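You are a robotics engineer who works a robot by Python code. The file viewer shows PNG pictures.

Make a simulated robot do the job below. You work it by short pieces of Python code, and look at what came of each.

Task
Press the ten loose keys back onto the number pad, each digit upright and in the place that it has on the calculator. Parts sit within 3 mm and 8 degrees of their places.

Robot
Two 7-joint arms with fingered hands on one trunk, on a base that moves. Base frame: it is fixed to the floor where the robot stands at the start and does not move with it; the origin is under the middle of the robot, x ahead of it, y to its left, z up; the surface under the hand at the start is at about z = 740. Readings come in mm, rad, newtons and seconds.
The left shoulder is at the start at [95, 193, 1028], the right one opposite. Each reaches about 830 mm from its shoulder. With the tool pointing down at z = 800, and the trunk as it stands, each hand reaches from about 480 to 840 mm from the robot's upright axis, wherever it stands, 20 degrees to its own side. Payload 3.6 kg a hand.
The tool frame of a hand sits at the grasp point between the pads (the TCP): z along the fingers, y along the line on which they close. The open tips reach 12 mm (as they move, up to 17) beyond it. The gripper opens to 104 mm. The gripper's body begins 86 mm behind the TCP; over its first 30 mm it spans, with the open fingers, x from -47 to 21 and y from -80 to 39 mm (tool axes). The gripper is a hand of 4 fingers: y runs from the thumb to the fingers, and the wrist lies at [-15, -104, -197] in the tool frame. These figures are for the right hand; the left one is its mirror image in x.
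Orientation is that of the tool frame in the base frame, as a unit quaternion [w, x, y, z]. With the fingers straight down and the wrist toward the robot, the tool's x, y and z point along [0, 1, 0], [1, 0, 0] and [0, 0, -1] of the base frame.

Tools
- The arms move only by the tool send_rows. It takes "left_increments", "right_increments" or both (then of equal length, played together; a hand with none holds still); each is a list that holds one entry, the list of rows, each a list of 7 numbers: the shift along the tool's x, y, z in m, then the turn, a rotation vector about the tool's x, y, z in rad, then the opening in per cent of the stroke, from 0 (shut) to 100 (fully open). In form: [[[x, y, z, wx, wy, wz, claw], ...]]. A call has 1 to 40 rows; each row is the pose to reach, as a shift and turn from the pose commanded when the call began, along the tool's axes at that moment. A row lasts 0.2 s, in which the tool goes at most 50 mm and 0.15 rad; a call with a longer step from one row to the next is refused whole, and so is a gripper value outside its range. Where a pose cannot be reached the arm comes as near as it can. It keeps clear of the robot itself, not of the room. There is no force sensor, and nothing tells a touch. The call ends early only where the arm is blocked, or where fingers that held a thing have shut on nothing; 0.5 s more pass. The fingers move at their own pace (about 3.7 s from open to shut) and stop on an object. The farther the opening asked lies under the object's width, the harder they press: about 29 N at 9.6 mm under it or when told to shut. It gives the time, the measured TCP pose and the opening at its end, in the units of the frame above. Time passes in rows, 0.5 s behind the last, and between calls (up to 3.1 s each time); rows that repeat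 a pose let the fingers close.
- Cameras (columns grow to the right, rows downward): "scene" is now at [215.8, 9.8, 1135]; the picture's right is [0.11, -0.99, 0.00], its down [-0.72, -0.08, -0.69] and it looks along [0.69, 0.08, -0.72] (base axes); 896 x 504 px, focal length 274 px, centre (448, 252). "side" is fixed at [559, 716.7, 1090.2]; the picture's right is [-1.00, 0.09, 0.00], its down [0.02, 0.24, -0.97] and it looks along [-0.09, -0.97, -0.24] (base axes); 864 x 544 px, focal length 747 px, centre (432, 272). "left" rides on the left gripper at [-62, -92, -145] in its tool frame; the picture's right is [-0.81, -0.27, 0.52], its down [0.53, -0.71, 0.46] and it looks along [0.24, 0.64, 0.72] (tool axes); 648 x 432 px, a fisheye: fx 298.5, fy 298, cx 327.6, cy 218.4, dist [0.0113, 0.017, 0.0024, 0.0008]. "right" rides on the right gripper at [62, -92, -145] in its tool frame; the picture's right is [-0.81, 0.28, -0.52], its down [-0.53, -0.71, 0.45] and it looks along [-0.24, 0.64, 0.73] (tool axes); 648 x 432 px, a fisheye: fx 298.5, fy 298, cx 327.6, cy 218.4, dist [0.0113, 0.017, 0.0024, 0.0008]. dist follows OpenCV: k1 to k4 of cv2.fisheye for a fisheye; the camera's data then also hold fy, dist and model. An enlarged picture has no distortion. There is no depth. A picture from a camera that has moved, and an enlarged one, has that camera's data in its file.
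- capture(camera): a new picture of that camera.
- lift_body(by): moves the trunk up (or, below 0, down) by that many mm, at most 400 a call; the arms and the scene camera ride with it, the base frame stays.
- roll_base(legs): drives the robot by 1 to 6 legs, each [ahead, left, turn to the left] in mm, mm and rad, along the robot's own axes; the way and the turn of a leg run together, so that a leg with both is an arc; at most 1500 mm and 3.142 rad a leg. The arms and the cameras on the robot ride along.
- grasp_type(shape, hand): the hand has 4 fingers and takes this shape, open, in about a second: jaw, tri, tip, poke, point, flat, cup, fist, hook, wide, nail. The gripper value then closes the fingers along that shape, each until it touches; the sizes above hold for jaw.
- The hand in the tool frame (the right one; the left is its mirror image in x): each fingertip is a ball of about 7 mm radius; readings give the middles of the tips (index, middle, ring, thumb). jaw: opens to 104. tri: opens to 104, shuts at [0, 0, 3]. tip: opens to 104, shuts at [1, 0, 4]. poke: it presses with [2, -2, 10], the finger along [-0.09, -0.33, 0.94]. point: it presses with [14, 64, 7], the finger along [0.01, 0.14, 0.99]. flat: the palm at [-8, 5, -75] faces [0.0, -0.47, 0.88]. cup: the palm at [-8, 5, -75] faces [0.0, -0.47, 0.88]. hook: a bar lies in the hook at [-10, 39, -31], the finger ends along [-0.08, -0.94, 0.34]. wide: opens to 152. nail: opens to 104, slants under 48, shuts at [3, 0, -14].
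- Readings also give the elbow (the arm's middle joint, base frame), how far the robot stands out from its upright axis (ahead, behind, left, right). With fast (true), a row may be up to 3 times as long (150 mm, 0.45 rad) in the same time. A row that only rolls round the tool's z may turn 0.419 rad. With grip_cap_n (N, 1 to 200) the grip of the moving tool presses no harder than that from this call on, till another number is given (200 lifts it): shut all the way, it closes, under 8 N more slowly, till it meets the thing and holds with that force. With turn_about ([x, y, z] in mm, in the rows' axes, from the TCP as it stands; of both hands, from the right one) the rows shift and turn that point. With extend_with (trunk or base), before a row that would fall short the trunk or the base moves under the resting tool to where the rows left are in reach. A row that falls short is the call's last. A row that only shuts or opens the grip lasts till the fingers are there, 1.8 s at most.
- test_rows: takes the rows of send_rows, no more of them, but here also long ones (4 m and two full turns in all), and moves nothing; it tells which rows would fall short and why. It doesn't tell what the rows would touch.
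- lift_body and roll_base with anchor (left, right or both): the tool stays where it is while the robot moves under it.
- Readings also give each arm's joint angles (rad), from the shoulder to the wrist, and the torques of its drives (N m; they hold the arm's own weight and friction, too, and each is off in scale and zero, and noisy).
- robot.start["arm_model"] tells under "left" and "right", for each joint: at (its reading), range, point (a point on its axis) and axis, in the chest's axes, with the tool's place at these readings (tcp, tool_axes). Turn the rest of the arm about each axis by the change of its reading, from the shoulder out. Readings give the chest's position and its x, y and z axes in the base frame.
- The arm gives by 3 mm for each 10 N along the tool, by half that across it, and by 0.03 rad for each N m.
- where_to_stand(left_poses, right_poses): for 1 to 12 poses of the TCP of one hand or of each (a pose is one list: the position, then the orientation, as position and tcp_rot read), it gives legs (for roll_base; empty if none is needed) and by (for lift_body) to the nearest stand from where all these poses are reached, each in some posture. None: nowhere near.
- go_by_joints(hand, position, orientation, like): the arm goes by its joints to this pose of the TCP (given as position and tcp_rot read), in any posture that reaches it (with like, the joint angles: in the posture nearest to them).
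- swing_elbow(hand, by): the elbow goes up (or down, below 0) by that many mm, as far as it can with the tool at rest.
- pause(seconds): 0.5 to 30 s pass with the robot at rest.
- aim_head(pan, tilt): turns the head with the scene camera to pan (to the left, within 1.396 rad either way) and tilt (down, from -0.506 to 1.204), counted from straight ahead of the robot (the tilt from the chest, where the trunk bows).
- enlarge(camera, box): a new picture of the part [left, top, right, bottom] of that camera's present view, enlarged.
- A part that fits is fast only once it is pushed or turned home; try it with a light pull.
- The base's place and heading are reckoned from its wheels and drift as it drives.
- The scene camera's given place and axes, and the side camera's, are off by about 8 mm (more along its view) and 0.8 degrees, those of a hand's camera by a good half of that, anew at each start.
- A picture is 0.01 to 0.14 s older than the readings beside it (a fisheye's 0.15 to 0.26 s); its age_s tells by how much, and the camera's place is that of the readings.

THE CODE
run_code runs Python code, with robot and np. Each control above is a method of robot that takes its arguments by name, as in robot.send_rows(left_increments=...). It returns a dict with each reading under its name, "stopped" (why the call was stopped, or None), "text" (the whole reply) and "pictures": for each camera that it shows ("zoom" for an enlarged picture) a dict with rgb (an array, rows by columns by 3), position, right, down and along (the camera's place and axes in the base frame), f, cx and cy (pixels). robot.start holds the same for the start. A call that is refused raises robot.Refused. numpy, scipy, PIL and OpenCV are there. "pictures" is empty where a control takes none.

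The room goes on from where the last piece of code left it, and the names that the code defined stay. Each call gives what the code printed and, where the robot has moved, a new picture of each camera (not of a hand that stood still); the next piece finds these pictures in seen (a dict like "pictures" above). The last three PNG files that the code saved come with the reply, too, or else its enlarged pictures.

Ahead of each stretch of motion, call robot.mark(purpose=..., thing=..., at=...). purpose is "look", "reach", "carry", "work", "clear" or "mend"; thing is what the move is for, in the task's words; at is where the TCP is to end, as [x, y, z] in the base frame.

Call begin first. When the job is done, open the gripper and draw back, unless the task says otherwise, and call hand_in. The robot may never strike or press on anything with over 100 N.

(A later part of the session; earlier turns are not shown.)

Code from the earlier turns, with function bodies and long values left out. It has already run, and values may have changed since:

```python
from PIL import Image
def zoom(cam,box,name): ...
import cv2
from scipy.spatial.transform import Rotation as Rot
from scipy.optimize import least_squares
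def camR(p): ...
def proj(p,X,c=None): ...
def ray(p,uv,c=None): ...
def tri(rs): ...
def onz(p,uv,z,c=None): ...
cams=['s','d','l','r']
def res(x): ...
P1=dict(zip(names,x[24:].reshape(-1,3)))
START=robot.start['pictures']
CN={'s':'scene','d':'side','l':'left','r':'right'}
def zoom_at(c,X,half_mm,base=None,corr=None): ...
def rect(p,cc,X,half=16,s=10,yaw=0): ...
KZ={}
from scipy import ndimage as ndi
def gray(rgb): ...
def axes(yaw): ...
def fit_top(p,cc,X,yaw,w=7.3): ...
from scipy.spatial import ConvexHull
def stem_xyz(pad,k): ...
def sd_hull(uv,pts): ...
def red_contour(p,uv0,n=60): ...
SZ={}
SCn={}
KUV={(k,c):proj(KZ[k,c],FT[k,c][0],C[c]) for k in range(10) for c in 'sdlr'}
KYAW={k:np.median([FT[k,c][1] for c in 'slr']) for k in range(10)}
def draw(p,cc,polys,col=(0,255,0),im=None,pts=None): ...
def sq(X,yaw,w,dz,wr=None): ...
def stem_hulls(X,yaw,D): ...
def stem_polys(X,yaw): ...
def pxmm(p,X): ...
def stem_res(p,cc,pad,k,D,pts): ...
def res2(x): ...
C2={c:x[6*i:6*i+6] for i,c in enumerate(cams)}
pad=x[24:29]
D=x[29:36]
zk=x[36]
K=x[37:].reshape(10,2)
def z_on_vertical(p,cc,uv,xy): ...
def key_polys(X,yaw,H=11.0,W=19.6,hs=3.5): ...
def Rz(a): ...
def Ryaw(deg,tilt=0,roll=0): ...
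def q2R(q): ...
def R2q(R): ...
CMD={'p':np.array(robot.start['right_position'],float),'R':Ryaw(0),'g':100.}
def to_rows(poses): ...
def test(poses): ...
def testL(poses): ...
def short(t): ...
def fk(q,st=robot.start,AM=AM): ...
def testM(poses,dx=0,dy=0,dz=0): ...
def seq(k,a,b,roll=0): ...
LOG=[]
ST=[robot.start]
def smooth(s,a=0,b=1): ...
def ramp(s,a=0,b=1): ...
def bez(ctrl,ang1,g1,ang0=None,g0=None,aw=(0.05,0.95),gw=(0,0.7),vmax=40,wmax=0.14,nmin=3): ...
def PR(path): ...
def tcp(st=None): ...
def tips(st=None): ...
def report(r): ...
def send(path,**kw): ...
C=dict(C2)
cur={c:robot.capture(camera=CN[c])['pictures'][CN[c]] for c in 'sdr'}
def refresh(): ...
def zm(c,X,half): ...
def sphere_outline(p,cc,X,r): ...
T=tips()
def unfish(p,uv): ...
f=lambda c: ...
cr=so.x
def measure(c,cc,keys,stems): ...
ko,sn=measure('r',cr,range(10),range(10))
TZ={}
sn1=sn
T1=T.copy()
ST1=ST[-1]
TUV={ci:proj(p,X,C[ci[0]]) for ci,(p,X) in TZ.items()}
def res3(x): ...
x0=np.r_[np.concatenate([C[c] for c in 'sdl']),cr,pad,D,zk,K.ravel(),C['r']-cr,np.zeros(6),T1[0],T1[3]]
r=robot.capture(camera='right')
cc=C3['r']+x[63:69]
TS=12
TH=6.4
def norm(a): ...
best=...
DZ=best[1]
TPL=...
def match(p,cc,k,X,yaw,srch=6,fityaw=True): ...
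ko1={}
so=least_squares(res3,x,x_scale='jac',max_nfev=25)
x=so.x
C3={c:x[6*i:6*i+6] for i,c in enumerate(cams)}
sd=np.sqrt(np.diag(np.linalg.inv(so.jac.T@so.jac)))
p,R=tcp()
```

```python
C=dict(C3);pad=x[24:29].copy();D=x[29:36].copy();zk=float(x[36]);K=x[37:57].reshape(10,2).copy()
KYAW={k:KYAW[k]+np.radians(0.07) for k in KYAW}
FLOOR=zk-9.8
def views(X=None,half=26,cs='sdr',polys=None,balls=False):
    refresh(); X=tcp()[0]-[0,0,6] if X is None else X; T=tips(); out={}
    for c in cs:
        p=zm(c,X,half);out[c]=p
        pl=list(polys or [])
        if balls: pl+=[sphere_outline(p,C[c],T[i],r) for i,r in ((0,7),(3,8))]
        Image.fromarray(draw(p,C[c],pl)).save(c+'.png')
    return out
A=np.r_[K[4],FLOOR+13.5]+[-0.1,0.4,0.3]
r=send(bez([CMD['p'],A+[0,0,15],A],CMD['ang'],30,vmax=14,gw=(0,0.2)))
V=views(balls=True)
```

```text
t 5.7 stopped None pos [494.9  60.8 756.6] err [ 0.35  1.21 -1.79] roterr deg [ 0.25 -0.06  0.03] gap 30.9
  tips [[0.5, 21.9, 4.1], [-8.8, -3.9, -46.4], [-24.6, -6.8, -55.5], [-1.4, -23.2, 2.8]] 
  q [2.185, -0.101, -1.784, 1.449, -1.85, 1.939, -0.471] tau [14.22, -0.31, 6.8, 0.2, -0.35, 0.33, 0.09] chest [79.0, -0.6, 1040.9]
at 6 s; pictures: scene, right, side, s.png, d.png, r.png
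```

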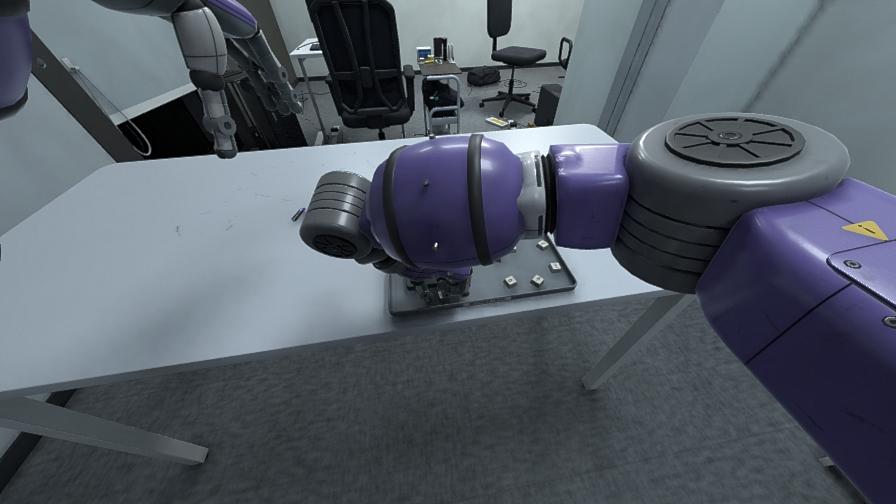

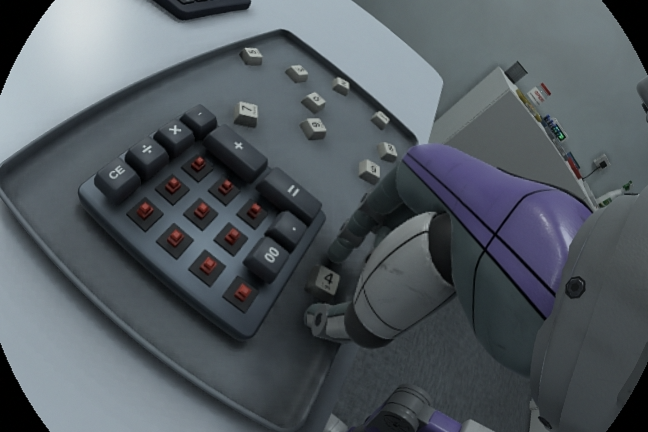

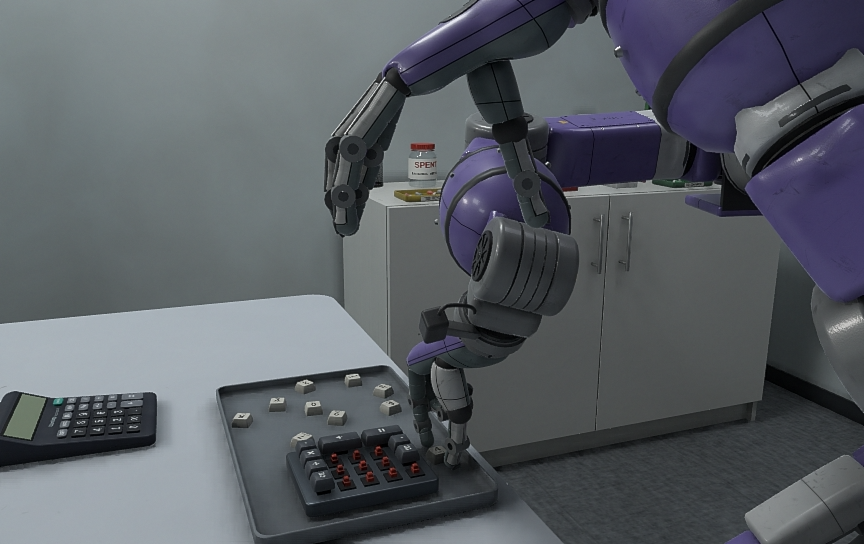

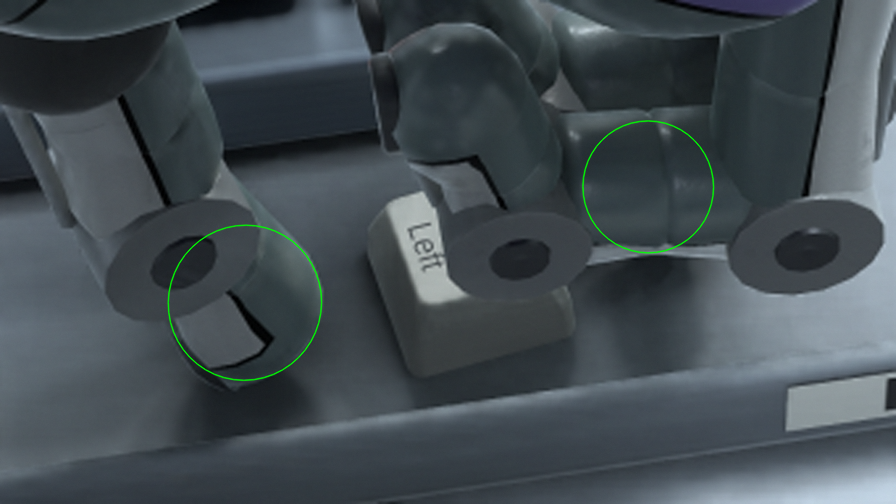

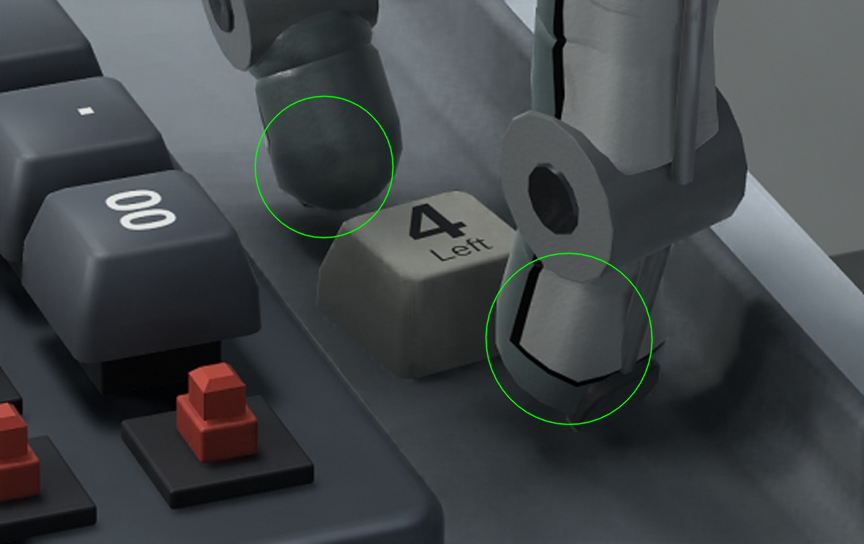

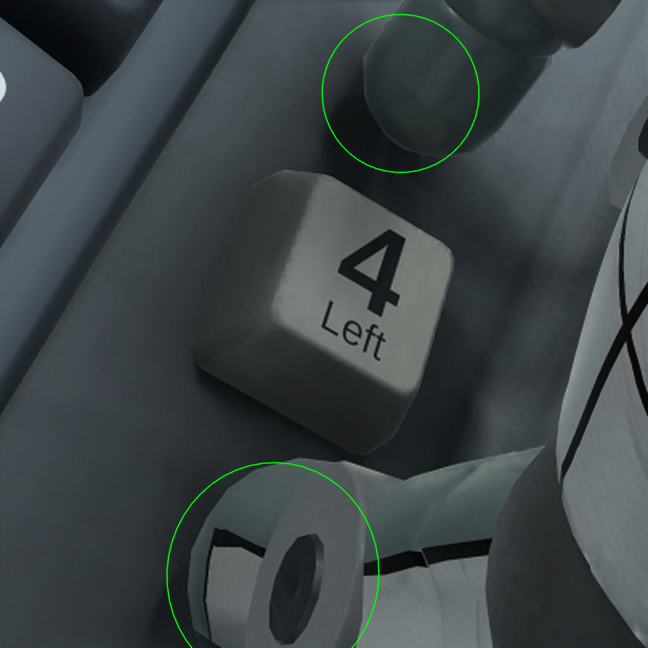

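```python
def pose_of(p,c):
    R=camR(p); return np.array(p['position'],float)+R@c[:3],R@Rot.from_rotvec(c[3:6]).as_matrix()
def with_pose(p,pose):
    q=dict(p);q['position']=pose[0];q['right'],q['down'],q['along']=pose[1].T;return q
POSE={'s':pose_of(START['scene'],C['s']),'d':pose_of(START['side'],C['d']),'l':pose_of(START['left'],C['l'])}
HE=[]  # (camera pose, commanded pose, read pose)
HE.append((pose_of(START['right'],C['r']+x[57:63]),(np.array(robot.start['right_position']),Ryaw(0)),tcp(robot.start)))
HE.append((pose_of(ko1[4][0],C['r']+x[63:69]),(LOG[0]['p'],LOG[0]['R']),tcp(ST1)))
def grab(c,X,half):
    p=zoom_at(c,X,half,base=with_pose(START[CN[c]],POSE[c]),corr=np.zeros(6)); return with_pose(p,POSE[c])
def handeye():
    ts=[];Rs=[]
    for cp,cm,rd in HE:
        for p,R in (cm,rd): ts.append(R.T@(cp[0]-p));Rs.append(R.T@cp[1])
    return np.mean(ts,0),Rot.from_matrix(Rs).mean().as_matrix()
HET=handeye()
def inview(c,X):
    uv=proj(with_pose(START[CN[c]],POSE[c]),X);H,W=START[CN[c]]['rgb'].shape[:2]
    d=POSE[c][1].T@(X-POSE[c][0])
    return 12<uv[0]<W-12 and 12<uv[1]<H-12 and d[2]/np.linalg.norm(d)>0.45
def stem_obs(p,k):
    X=stem_xyz(pad,k);q=red_contour(p,proj(p,X-[0,0,3.5]))
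    if q is None: return None
    hs=[ConvexHull(proj(p,h)).equations for h in stem_hulls(X,pad[3],D)];s=pxmm(p,X)
    f=lambda z:np.min([((q-z)@e[:,:2].T+e[:,2]).max(1) for e in hs],0)/s
    so=least_squares(f,q.mean(0)-proj(p,X-[0,0,4]))
    e=np.sqrt(np.mean(so.fun**2))
    return (X,proj(p,X)+so.x,e) if e<0.2 else None
def observe(c,keys,stems):
    ob=[]
    for k in keys:
        X=np.r_[K[k],zk]
        if not inview(c,X): continue
        p=grab(c,X,22);Y,y,s=match(p,None,k,X,KYAW[k])
        if s>0.93: ob.append(('K%d'%k,p,X,proj(p,Y)))
    for k in stems:
        X=stem_xyz(pad,k)
        if not inview(c,X): continue
        p=grab(c,X-[0,0,3],20);o=stem_obs(p,k)
        if o: ob.append(('S%d'%k,p,o[0],o[1]))
    return ob
def pnp(c,ob,st=1.5,sr=0.005):
    f=lambda z:np.r_[np.concatenate([(proj(p,X,z)-uv)/pxmm(p,X)/0.06 for n,p,X,uv in ob]),z[:3]/st,z[3:]/sr]
    so=least_squares(f,np.zeros(6),x_scale='jac',loss='soft_l1',f_scale=2)
    POSE[c]=pose_of(ob[0][1],so.x)
    e=np.linalg.norm(so.fun[:-6].reshape(-1,2),axis=1)*0.06
    print('pnp',c,len(ob),'shift',so.x[:3],np.degrees(so.x[3:]),' '.join('%s:%.2f'%(o[0],v) for o,v in zip(ob,e)))
def vis_tcp():
    R=POSE['r'][1]@HET[1].T; return POSE['r'][0]-R@HET[0],R
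loose=set(range(10));empty=set(range(10))
def locate(add=True):
    POSE['r']=(CMD['p']+CMD['R']@HET[0],CMD['R']@HET[1])
    ob=observe('r',sorted(loose),sorted(empty));pnp('r',ob)
    if add: HE.append((POSE['r'],(CMD['p'].copy(),CMD['R'].copy()),tcp()))
    p,R=vis_tcp();print('vis tcp',p,'minus cmd',p-CMD['p'],np.degrees(Rot.from_matrix(R@CMD['R'].T).as_rotvec()))
import time;t0=time.time()
locate(); print(time.time()-t0)
for cp,cm,rd in HE: print([ (R.T@(cp[0]-p),np.degrees(Rot.from_matrix(R.T@cp[1]@HET[1].T).as_rotvec())) for p,R in (cm,rd)])
g=pose_of(cur['r'],C['r']);print('given cam minus pnp',g[0]-POSE['r'][0],np.degrees(Rot.from_matrix(g[1]@POSE['r'][1].T).as_rotvec()),cur['s']['position'])
p,R=vis_tcp()
W={c:with_pose(V[c],POSE[c]) for c in 'sdr'}
for nm,o in (('index',{'r':(439,80),'d':(335,143)}),('thumb',{'r':(294,566),'d':(578,337),'s':(245,306)})):
    X,e=tri([ray(W[c],uv) for c,uv in o.items()]);print(nm,R.T@(X-p),np.array(e),'above floor',X[2]-FLOOR)
print('key',R.T@(np.r_[K[4],zk]-p))
```

```text
pnp r 20 shift [ 0.75 -0.15  0.52] [-0.14 -0.17 -0.06] K0:0.01 K1:0.02 K2:0.02 K3:0.02 K4:0.01 K5:0.05 K6:0.03 K7:0.03 K8:0.05 K9:0.01 S0:0.09 S1:0.04 S2:0.02 S3:0.02 S4:0.05 S5:0.05 S6:0.06 S7:0.01 S8:0.05 S9:0.06
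vis tcp [494.18  59.27 758.07] minus cmd [-0.37 -0.32 -0.31] [0.22 0.05 0.05]
13.83450198173523
[(array([  65.04,  -88.28, -142.71]), array([-0.07, -0.03,  0.03])), (array([  64.71,  -88.17, -142.93]), array([ 0.02,  0.05, -0.05]))]
[(array([  64.19,  -86.32, -141.83]), array([0.08, 0.  , 0.05])), (array([  64.22,  -87.35, -142.13]), array([-0.03, -0.02, -0.03]))]
[(array([  63.88,  -86.89, -142.48]), array([ 0.22,  0.05, -0.05])), (array([  63.51,  -86.4 , -143.79]), array([ 0.02, -0.11, -0.01]))]
given cam minus pnp [-0.17 -0.56  0.59] [-0.07 -0.08  0.06] [ 215.6    9.8 1135.7]
index [-0.16 21.8   3.89] [0.07 0.07] above floor 9.5168055189705
thumb [ -1.04 -24.29   4.24] [0.2  0.18 0.11] above floor 9.340173083922991
key [0.39 0.28 3.69]
at 6 s; pictures: 217_zoom.png, 218_zoom.png, 219_zoom.png
```

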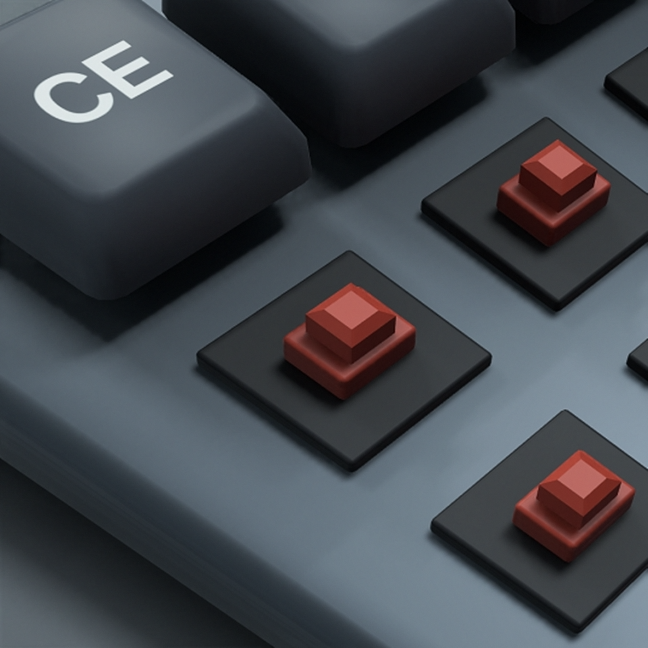

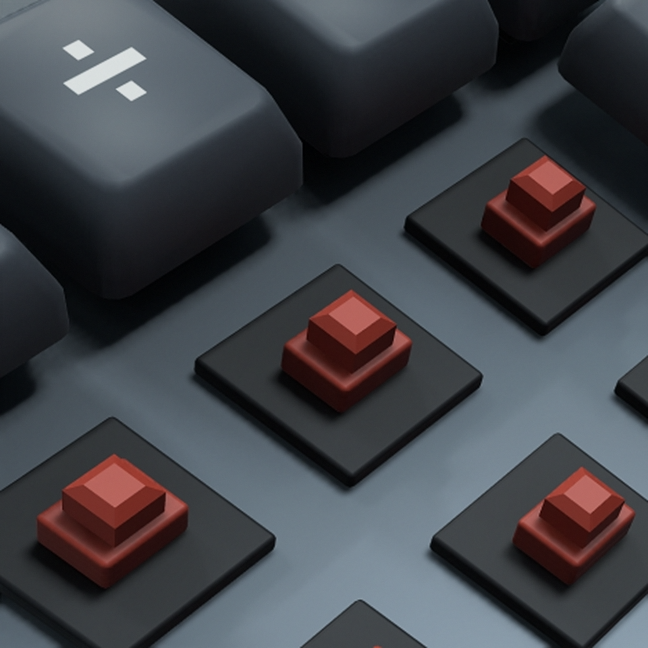

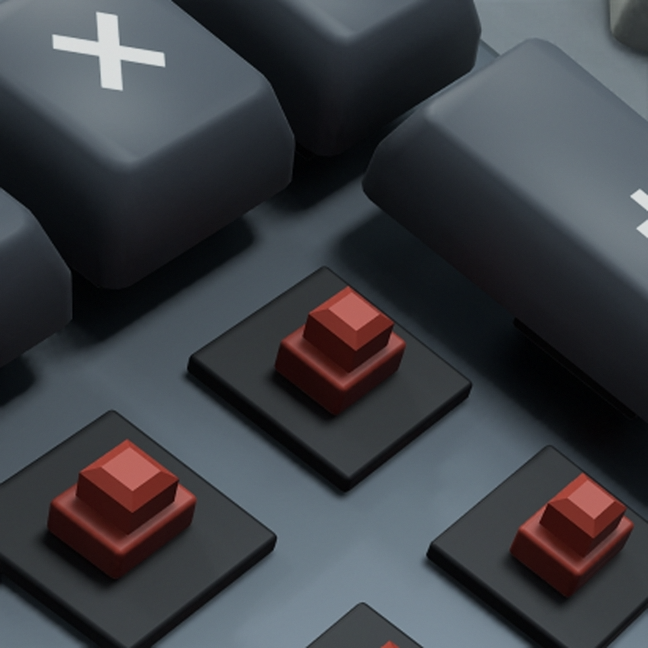

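```python
HET=handeye()
r=send([(CMD['p'],CMD['ang'],0)],grip_cap_n=5)
def key6(k,pics,X,R,prior_rot=0.3):
    gs=[cv2.GaussianBlur(gray(p['rgb']),(0,0),1.0).astype(float) for p in pics]
    n=TPL[k].shape[0];gg=((np.arange(n)+0.5)/TS-TH)[::2];U,V=np.meshgrid(gg,gg)
    z=np.zeros(6)
    for sg in (6,3,1):
        t=norm(cv2.GaussianBlur(TPL[k],(0,0),sg)[::2,::2]).astype(float)
        def f(z):
            Rk=Rot.from_rotvec(z[3:]/10).as_matrix()@R;Wp=X+z[:3]-U[...,None]*Rk[:,1]-V[...,None]*Rk[:,0];o=[]
            for p,g in zip(pics,gs):
                uv=proj(p,Wp);a=ndi.map_coordinates(g,[uv[...,1],uv[...,0]],order=1)
                if sg>1:a=ndi.gaussian_filter(a,sg/2)
                a=a-a.mean();o.append((a/(a.std()+1e-9)-t).ravel())
            return np.r_[np.concatenate(o),z[3:]/10/prior_rot*3,z[:3]/5]
        so=least_squares(f,z,max_nfev=25);z=so.x
    return X+z[:3],Rot.from_rotvec(z[3:]/10).as_matrix()@R,1-np.mean(so.fun[:-6].reshape(len(pics),-1)**2,1)/2
def show(X,half=24,cs='sdr',polys=[]):
    out={}
    for c in cs:
        out[c]=grab(c,X,half);Image.fromarray(draw(out[c],None,polys)).save(c+'.png')
    return out
loose.discard(4);locate(add=False)
V=show(np.r_[K[4],zk])
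X,Rk,s=key6(4,[V['r']],np.r_[K[4],zk],Rz(KYAW[4]));print(X-np.r_[K[4],zk],np.degrees(Rot.from_matrix(Rz(KYAW[4]).T@Rk).as_rotvec()),s)
```

```text
t 7.2 stopped None pos [493.7  60.5 757.3] err [-0.85  0.91 -1.09] roterr deg [ 0.25 -0.06  0.03] gap 8.7
  tips [[1.0, 11.4, 4.1], [-9.2, -3.5, -51.3], [-24.9, -6.6, -58.9], [0.0, -13.5, 3.1]] 
  q [2.187, -0.101, -1.784, 1.449, -1.85, 1.939, -0.473] tau [14.11, -1.25, 7.03, -0.13, -0.16, 0.33, 0.11] chest [78.9, -0.6, 1040.9]
pnp r 19 shift [ 0.44 -0.4   0.61] [-0.12 -0.16 -0.03] K0:0.01 K1:0.02 K2:0.01 K3:0.02 K5:0.05 K6:0.03 K7:0.03 K8:0.05 K9:0.02 S0:0.08 S1:0.04 S2:0.02 S3:0.02 S4:0.05 S5:0.01 S6:0.03 S7:0.03 S8:0.04 S9:0.03
vis tcp [494.61  59.23 757.99] minus cmd [ 0.06 -0.37 -0.39] [0.2  0.02 0.04]
[-0.14  0.94 -0.05] [-1.01  8.94 -1.73] [0.77]
at 7 s; pictures: scene, right, side, s.png, d.png, r.png
```

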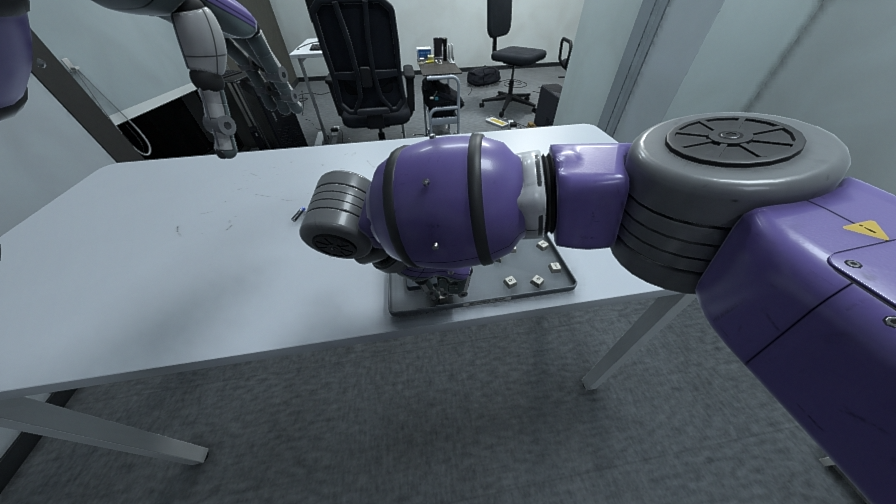

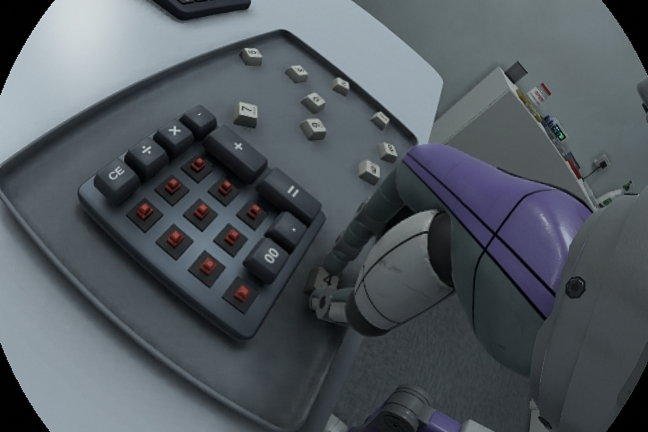

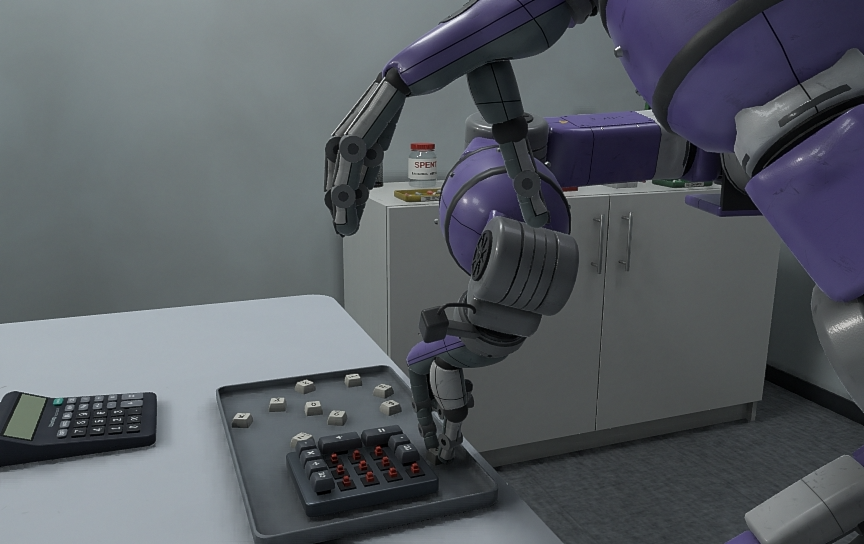

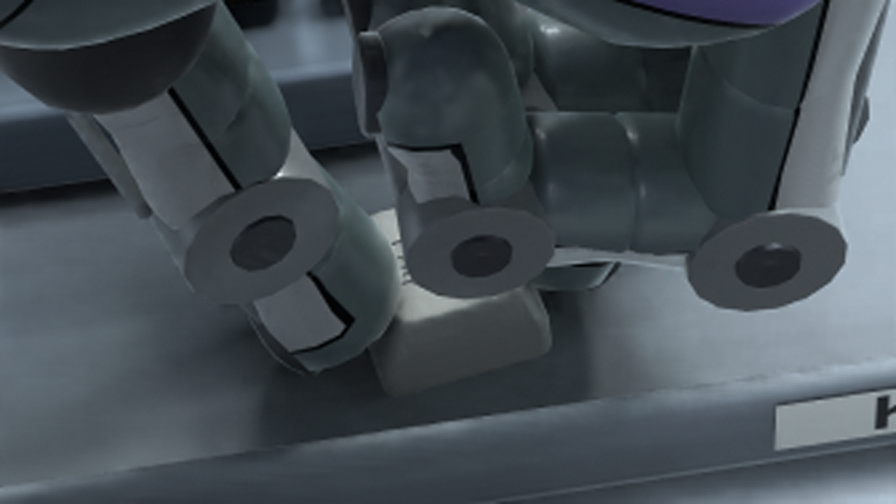

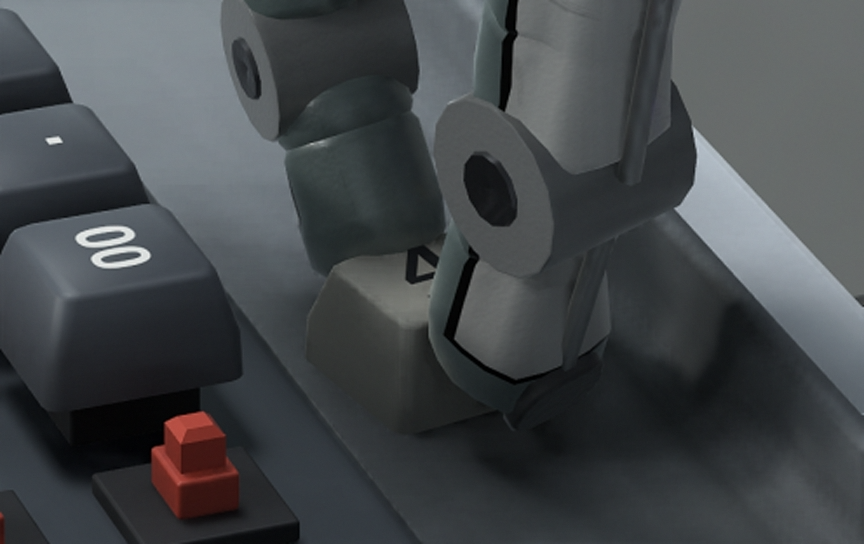

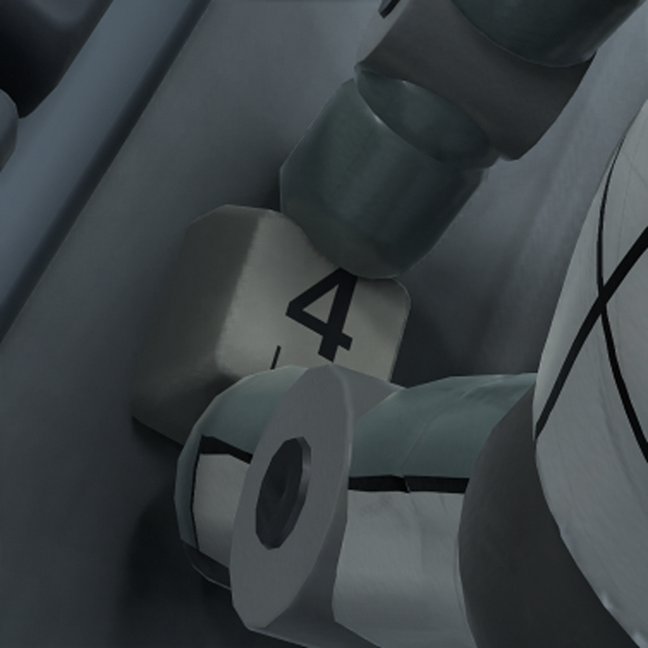

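```python
def mark(purpose,thing,at): robot.mark(purpose=purpose,thing=thing,at=[round(float(v),1) for v in at])
mark('carry','key 4',stem_xyz(pad,4)+[0,0,10])
r=send([(CMD['p']+[0,0,h],CMD['ang'],0) for h in (3,9,17,25,32,36)])
locate()
V=show(np.r_[K[4],zk+35])
```

```text
t 8.7 stopped None pos [492.6  60.2 793.9] err [-1.95  0.61 -0.49] roterr deg [0.22 0.05 0.03] gap 7.7
  tips [[1.0, 11.4, 4.1], [-7.5, -2.1, -57.0], [-25.5, -4.9, -64.2], [0.0, -13.5, 3.1]] 
  q [2.246, -0.091, -1.731, 1.473, -1.803, 1.99, -0.483] tau [14.15, -0.12, 7.32, -0.29, -0.24, 0.4, 0.11] chest [79.0, -0.6, 1040.9]
pnp r 19 shift [-0.29  0.8   2.02] [-0.15 -0.19 -0.04] K0:0.01 K1:0.03 K2:0.03 K3:0.04 K5:0.06 K6:0.04 K7:0.04 K8:0.06 K9:0.04 S0:0.10 S1:0.03 S2:0.02 S3:0.02 S4:0.07 S5:0.02 S6:0.07 S7:0.04 S8:0.02 S9:0.04
vis tcp [494.17  59.31 791.98] minus cmd [-0.38 -0.28 -2.41] [0.24 0.04 0.04]
at 9 s; pictures: scene, right, side, s.png, d.png, r.png
```

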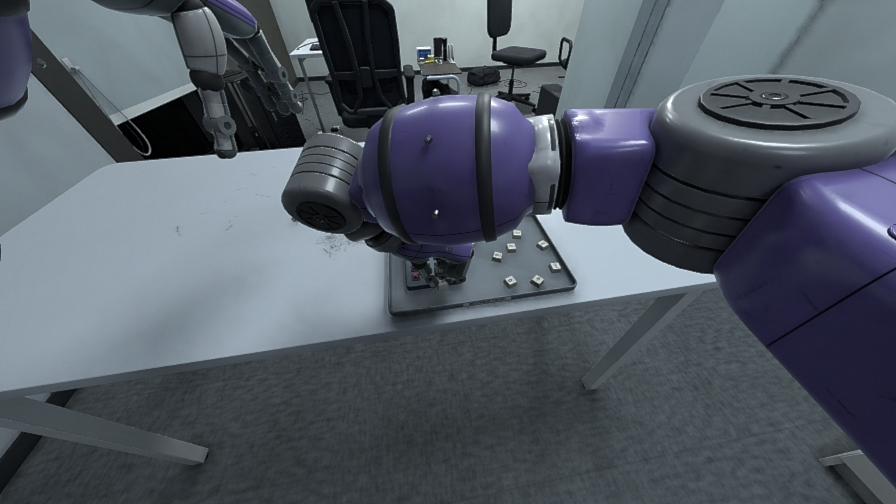

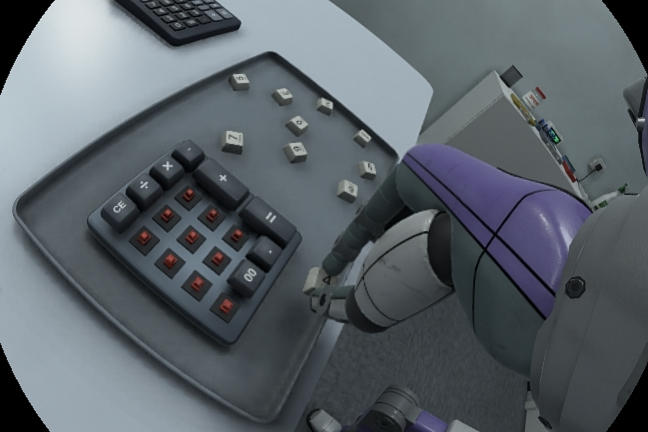

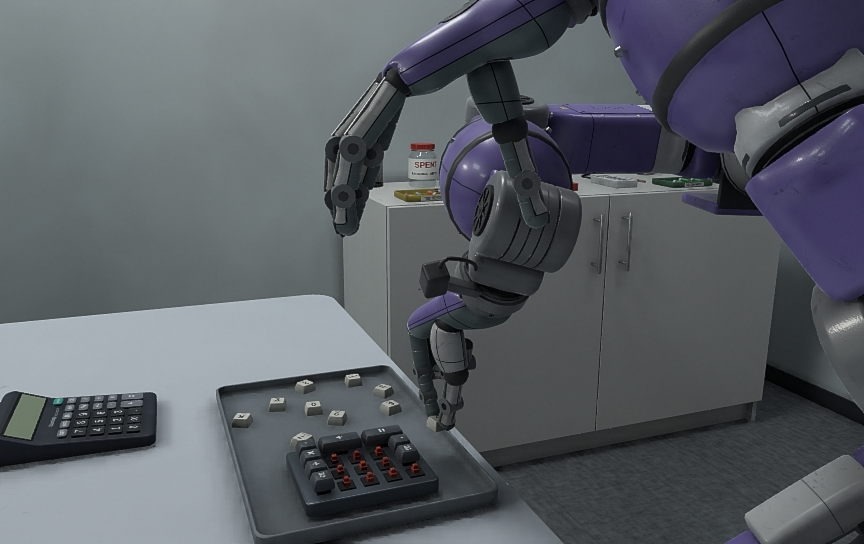

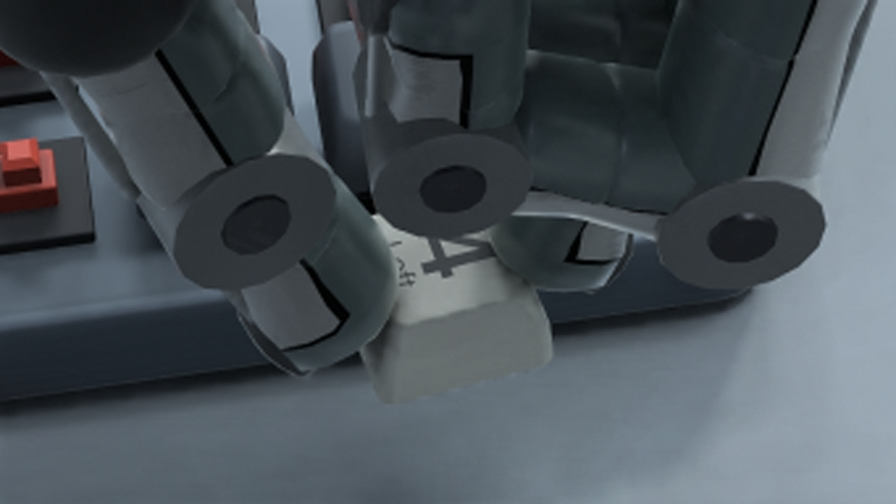

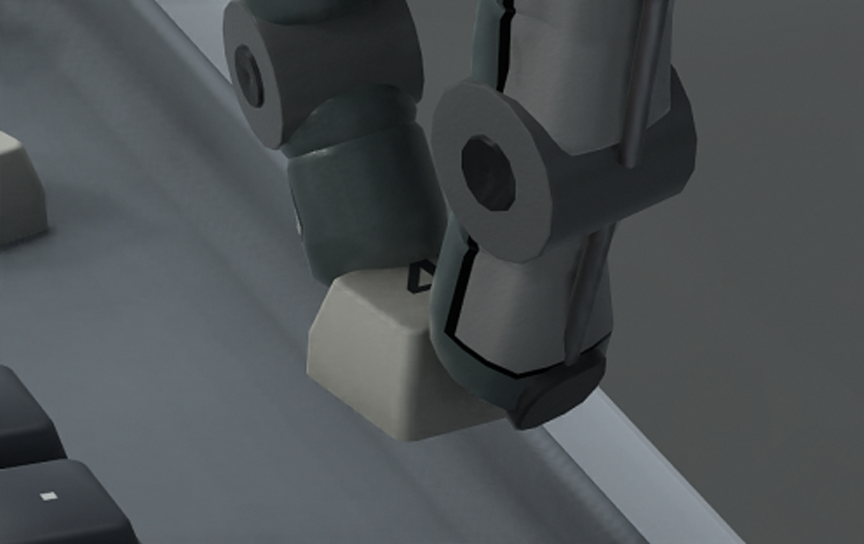

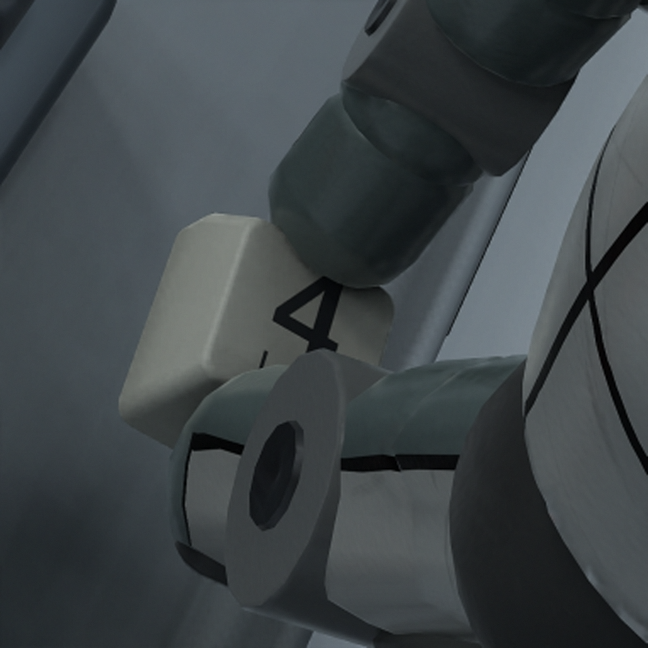

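```python
PY=float(np.degrees(pad[3]))
B=stem_xyz(pad,4)+[0,0,13.8+4.5]-Ryaw(PY)@np.array([0.2,-0.9,0])
path=bez([CMD['p'],CMD['p']+[10,12,10],B+[0,0,22],B],[PY,0,0],0,aw=(0,0.85))
t=test(PR(path));print(len(path),short(t))
if t.startswith('every'):
    r=send(path); locate()
    V=show(stem_xyz(pad,4)+[0,0,8])
```

```text
13 every row is in reach
t 11.8 stopped None pos [558.8 123.5 785.2] err [-2.34  0.97 -0.85] roterr deg [-0.25  0.05  0.04] gap 7.7
  tips [[1.0, 11.4, 4.1], [-7.5, -2.1, -57.0], [-25.5, -4.9, -64.2], [0.0, -13.5, 3.1]] 
  q [2.272, 0.108, -1.782, 1.595, -2.159, 1.182, -1.756] tau [14.28, 0.26, 7.7, -0.41, -0.64, -0.35, 0.19] chest [77.9, -0.3, 1038.6]
pnp r 7 shift [-1.2  -0.84 -0.22] [-0.22 -0.01 -0.22] K0:0.00 K2:0.01 K9:0.01 S0:0.05 S1:0.04 S2:0.10 S8:0.04
vis tcp [560.46 123.44 785.83] minus cmd [-0.68  0.91 -0.22] [-0.25  0.17  0.06]
at 12 s; pictures: scene, right, side, s.png, d.png, r.png
```

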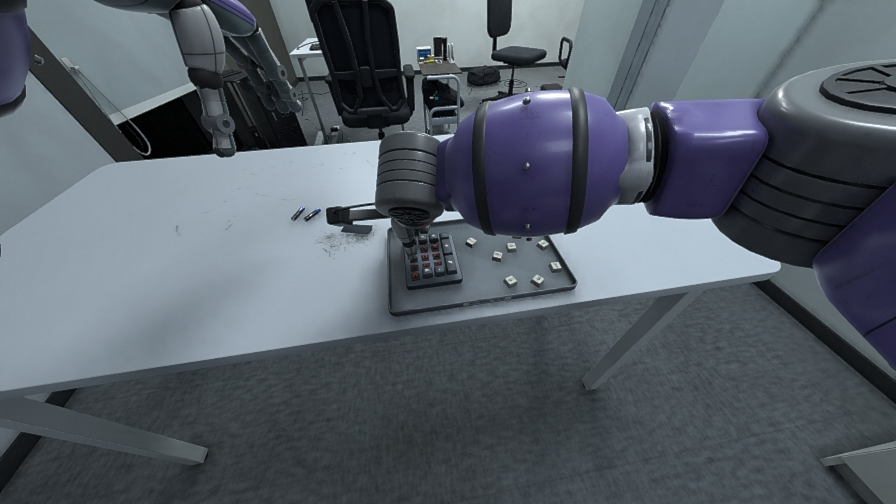

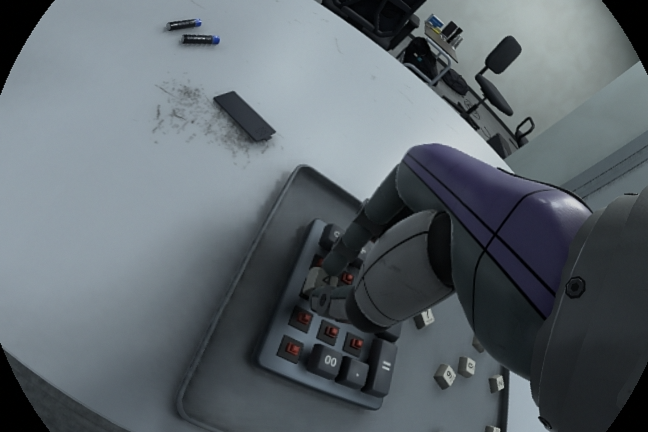

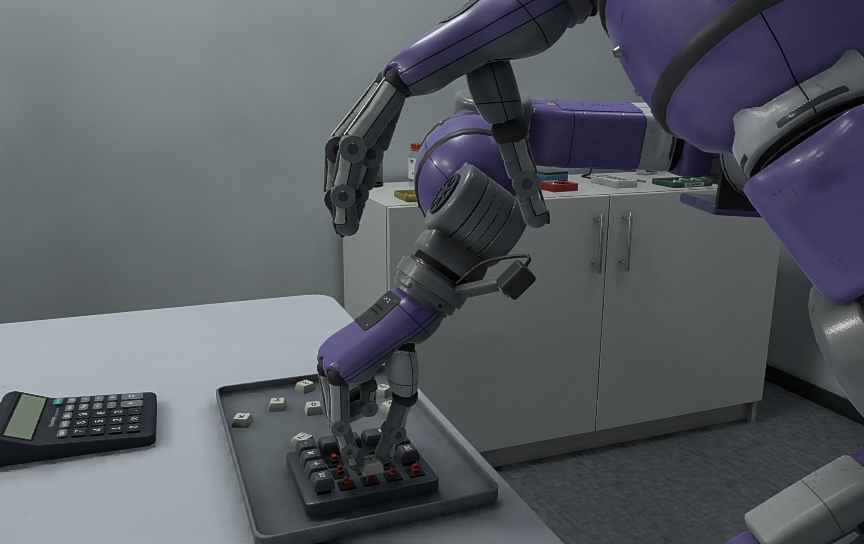

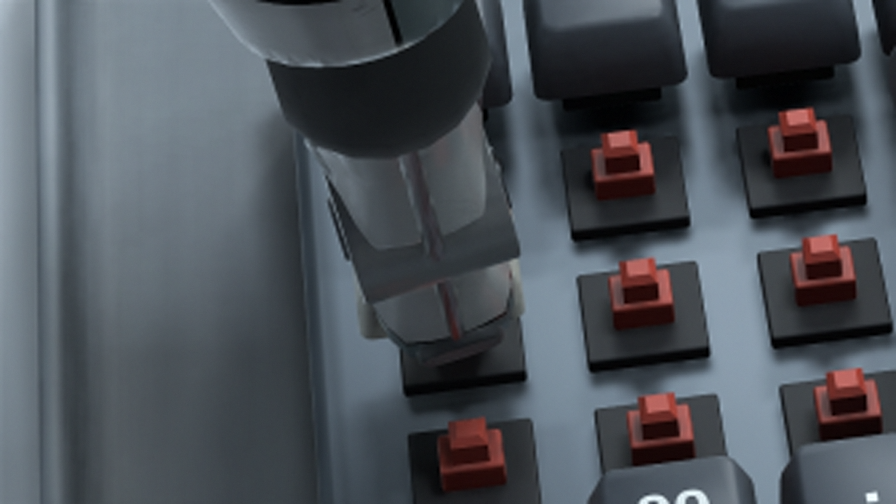

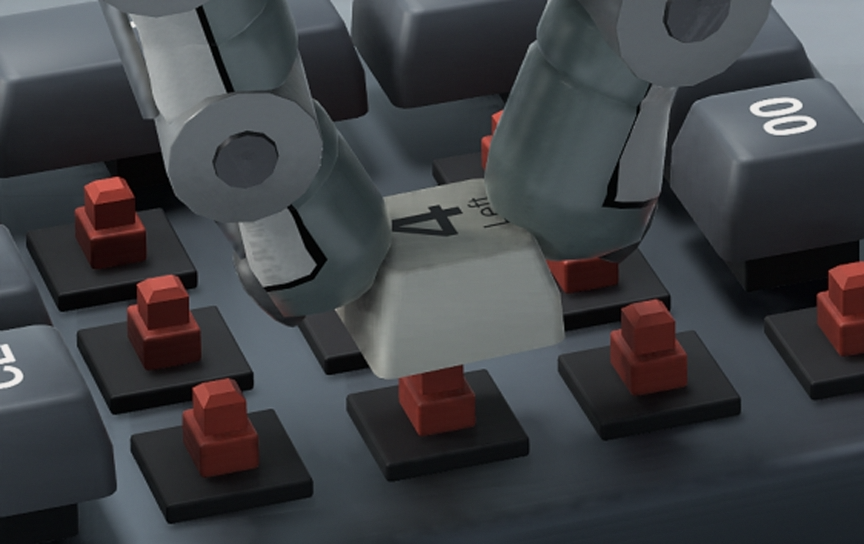

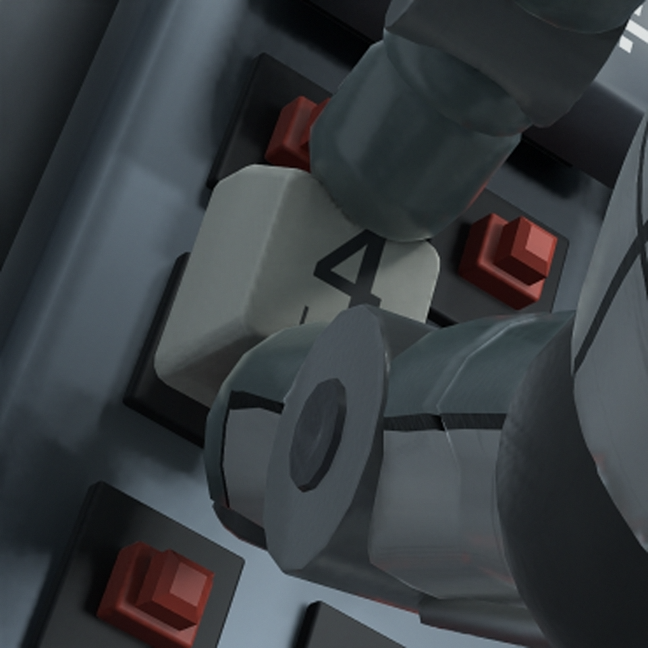

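```python
def ring(a,r,z,n=6):
    o=[]
    for q in range(4):
        th=np.linspace(0,np.pi/2,n)+q*np.pi/2;c=(a-r)*np.sqrt(2)*np.array([np.cos(np.pi/4+q*np.pi/2),np.sin(np.pi/4+q*np.pi/2)])
        o.append(np.c_[c[0]+r*np.cos(th),c[1]+r*np.sin(th),np.full(n,z)])
    return np.vstack(o)
def keyverts(S):
    a1,r1,A,r2,hs,H=S
    return np.vstack([ring(a1-0.45,max(r1-0.4,0.2),-0.25),ring(a1,r1,-0.7),ring(A,r2,-hs),ring(A,r2,-H)])
KS=np.array([7.4,1.3,9.0,1.4,6.0,9.7])
def sil_samples(p,Wv,step=0.5):
    uv=proj(p,Wv);h=ConvexHull(uv).vertices;P=uv[np.r_[h,h[0]]];Q=Wv[np.r_[h,h[0]]]
    L=np.r_[0,np.cumsum(np.linalg.norm(np.diff(P,axis=0),axis=1))];s=pxmm(p,Wv.mean(0))
    t=np.arange(0.1,L[-1],step*s);i=np.searchsorted(L,t)-1;w=((t-L[i])/(L[i+1]-L[i]))[:,None]
    d=P[i+1]-P[i];d/=np.linalg.norm(d,axis=1)[:,None]
    return P[i]*(1-w)+P[i+1]*w,np.c_[d[:,1],-d[:,0]],Q[i]*(1-w)+Q[i+1]*w,s
def edge_pts(p,Wv,rng=0.8,occ=None,thr=1.5):
    P,N,Q,s=sil_samples(p,Wv)
    if 'blur' not in p: p['blur']=cv2.GaussianBlur(p['rgb'].astype(np.float32),(0,0),1.0)
    t=np.arange(-rng*s,rng*s,0.5);G=(P[:,None]+t[None,:,None]*N[:,None]).astype(np.float32)
    a=np.mean([cv2.remap(p['blur'],G[...,0]-o*N[:,1:2].astype(np.float32),G[...,1]+o*N[:,0:1].astype(np.float32),cv2.INTER_LINEAR) for o in (-2,0,2)],0)
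    g=np.linalg.norm(np.gradient(ndi.gaussian_filter1d(a,1.2,axis=1),axis=1),axis=2)*2
    j=g.argmax(1);ok=(j>0)&(j<len(t)-1)&(g.max(1)>thr)
    if occ is not None: ok&=~occ(p,Q)
    return (P+t[j][:,None]*N)[ok]
data=[]
for k in (0,3,4,6,8,9):
    for c in 'sdl': data.append((with_pose(KZ[k,c],POSE[c]),k))
    data.append((with_pose(KZ[k,'r'],HE[0][0]),k));data.append((with_pose(ko1[k][0],HE[1][0]),k))
def kw(S,X,R): return X+keyverts(S)@R.T
for it in range(2):
    E=[edge_pts(p,kw(KS,np.r_[K[k],zk],Rz(KYAW[k])),0.6) for p,k in data]
    f=lambda S:np.concatenate([sd_hull(proj(p,kw(S,np.r_[K[k],zk],Rz(KYAW[k]))),e)/pxmm(p,np.r_[K[k],zk]) for (p,k),e in zip(data,E)])
    so=least_squares(f,KS,loss='cauchy',f_scale=0.1);KS=so.x;print(KS,np.median(abs(so.fun)))
def make_occ(gap=12.4):
    p0,R=vis_tcp()
    caps=[((-0.3,gap-1,3.8),(2,gap+9,-12),7.4),((2,gap+9,-12),(5,gap+16,-35),10),((-0.5,-gap-1.2,3.2),(0,-gap-9,-17),8.9),((0,-gap-9,-17),(0,-gap-16,-45),12.5)]
    cs=[];rs=[]
    for a,b,r in caps:
        for s in np.linspace(0,1,8): cs.append(p0+R@(np.array(a)*(1-s)+s*np.array(b)));rs.append(r)
    cs=np.array(cs);rs=np.array(rs)
    def occ(p,Q):
        d=p['position']-Q;d/=np.linalg.norm(d,axis=-1,keepdims=True)
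        v=cs[None]-Q[:,None];t=np.clip((v*d[:,None]).sum(-1),0,None)
        return (np.linalg.norm(v-t[...,None]*d[:,None],axis=-1)<rs).any(1)
    return occ
def keypose(k,pics,X,R,occ=None,search=2.0,use_edges=True):
    X=np.array(X,float)
    gs=[np.log(cv2.GaussianBlur(gray(p['rgb']),(0,0),1.0).astype(float)+15) for p in pics]
    n=TPL[k].shape[0];gg=((np.arange(n)+0.5)/TS-TH)[::2];U,Vv=[a.ravel() for a in np.meshgrid(gg,gg)]
    T0=cv2.GaussianBlur(TPL[k],(0,0),1.0)[::2,::2].astype(float).ravel()
    pts=lambda X,R:X-U[:,None]*R[:,1]-Vv[:,None]*R[:,0]
    def setup(X,R):
        S=[]
        for p,g in zip(pics,gs):
            m=np.ones(len(U),bool) if occ is None else ~occ(p,pts(X,R))
            if (T0[m]<-1).sum()<150: continue
            Bq,_=np.linalg.qr(np.c_[np.ones(m.sum()),U[m],Vv[m],U[m]**2,Vv[m]**2,(U*Vv)[m]])
            t=T0[m]-Bq@(Bq.T@T0[m]);S.append((p,g,m,Bq,t/t.std()))
        return S
    def lres(S,X,R):
        o=[];Wp=pts(X,R)
        for p,g,m,Bq,t in S:
            uv=proj(p,Wp[m]);a=ndi.map_coordinates(g,[uv[:,1],uv[:,0]],order=1);a=a-Bq@(Bq.T@a);o.append(a/(a.std()+1e-9)-t)
        return o
    if search:
        S=setup(X,R);rs=[];gr=np.arange(-search*1.5,search*1.5+.01,0.3)
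        for s1 in S:
            b=min((np.mean(lres([s1],X+a*R[:,0]+b*R[:,1],R)[0]**2),a,b) for a in gr for b in gr)
            rs.append(ray(s1[0],proj(s1[0],X+b[1]*R[:,0]+b[2]*R[:,1])))
        if len(rs)>1: X=tri(rs)[0]
        elif len(rs)==1: t,d=rs[0];X=t+d*((X-t)@d)
    for it,rng in enumerate((0,1.2,0.7,0.4,0.3)):
        S=setup(X,R);E=[edge_pts(p,kw(KS,X,R),rng,occ) if rng and use_edges else np.zeros((0,2)) for p in pics]
        def f(z):
            R1=Rot.from_rotvec(z[3:]/10).as_matrix()@R;X1=X+z[:3];Wv=kw(KS,X1,R1)
            return np.concatenate([a/1.0 for a in lres(S,X1,R1)]+[np.repeat(sd_hull(proj(p,Wv),e)/pxmm(p,X)/(0.25*rng),3) for p,e in zip(pics,E) if len(e)]+[z/2])
        z=least_squares(f,np.zeros(6),loss='cauchy',max_nfev=30).x
        R=Rot.from_rotvec(z[3:]/10).as_matrix()@R;X=X+z[:3]
    sc=[round(1-np.mean(a**2)/2,2) for a in lres(S,X,R)]
    ee=[(len(e),round(float(np.median(abs(sd_hull(proj(p,kw(KS,X,R)),e))))/pxmm(p,X),2)) if len(e) else None for p,e in zip(pics,E)]
    return X,R,sc,ee,E
def held(k,off=(0.2,-0.9,3.8),cs='dr',Rk=None,gap=12.4,X=None,save=True):
    p0,R=vis_tcp();X=p0+R@np.array(off) if X is None else X
    pics=[grab(c,X-[0,0,5],22) for c in cs]
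    X,Rk,sc,ee,E=keypose(k,pics,X,Rz(pad[3]) if Rk is None else Rk,make_occ(gap))
    Rp=Rz(pad[3]);bot=X-KS[5]*Rk[:,2]
    print('key',k,'in tool',R.T@(X-p0),'rot vs pad (about up,left,z)',np.degrees(Rot.from_matrix(Rp.T@Rk).as_rotvec()),'bottom-stem (up,left,z)',Rp.T@(bot-stem_xyz(pad,k)),'top z %.2f'%X[2],np.array(sc),[tuple(map(float,e)) if e else None for e in ee])
    if save:
        for c,p,e in zip(cs,pics,E):
            Wv=kw(KS,X,Rk);Image.fromarray(draw(p,None,[Wv[24:48],Wv[72:]],pts=e)).save(c+'.png')
    return X,Rk,bot
X,Rk,bot=held(4,cs='dr')
for c in 'sd':
    ob=observe(c,[],[0,1,7,8,9]);print(c,[(o[0],((proj(o[1],o[2])-o[3])/pxmm(o[1],o[2])).round(2).tolist()) for o in ob])
```

```text
[ 7.36  1.63  9.12  1.48  6.5  10.06] 0.07941724857882201
[ 7.36  1.66  9.1   1.48  6.47 10.4 ] 0.09908155454327153
key 4 in tool [ 0.28 -0.78  4.5 ] rot vs pad (about up,left,z) [-0.2   1.9   0.47] bottom-stem (up,left,z) [-0.64  1.09  3.2 ] top z 781.33 [0.96 0.97] [(82.0, 0.15), (59.0, 0.12)]
s [('S0', [0.14, 0.35]), ('S1', [0.15, 0.38]), ('S8', [0.1, 0.47]), ('S9', [-0.01, 0.47])]
d [('S0', [-0.05, -0.03]), ('S1', [-0.07, -0.03]), ('S7', [0.05, -0.05]), ('S8', [-0.01, -0.01]), ('S9', [-0.02, -0.01])]
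at 12 s; pictures: d.png, r.png
```

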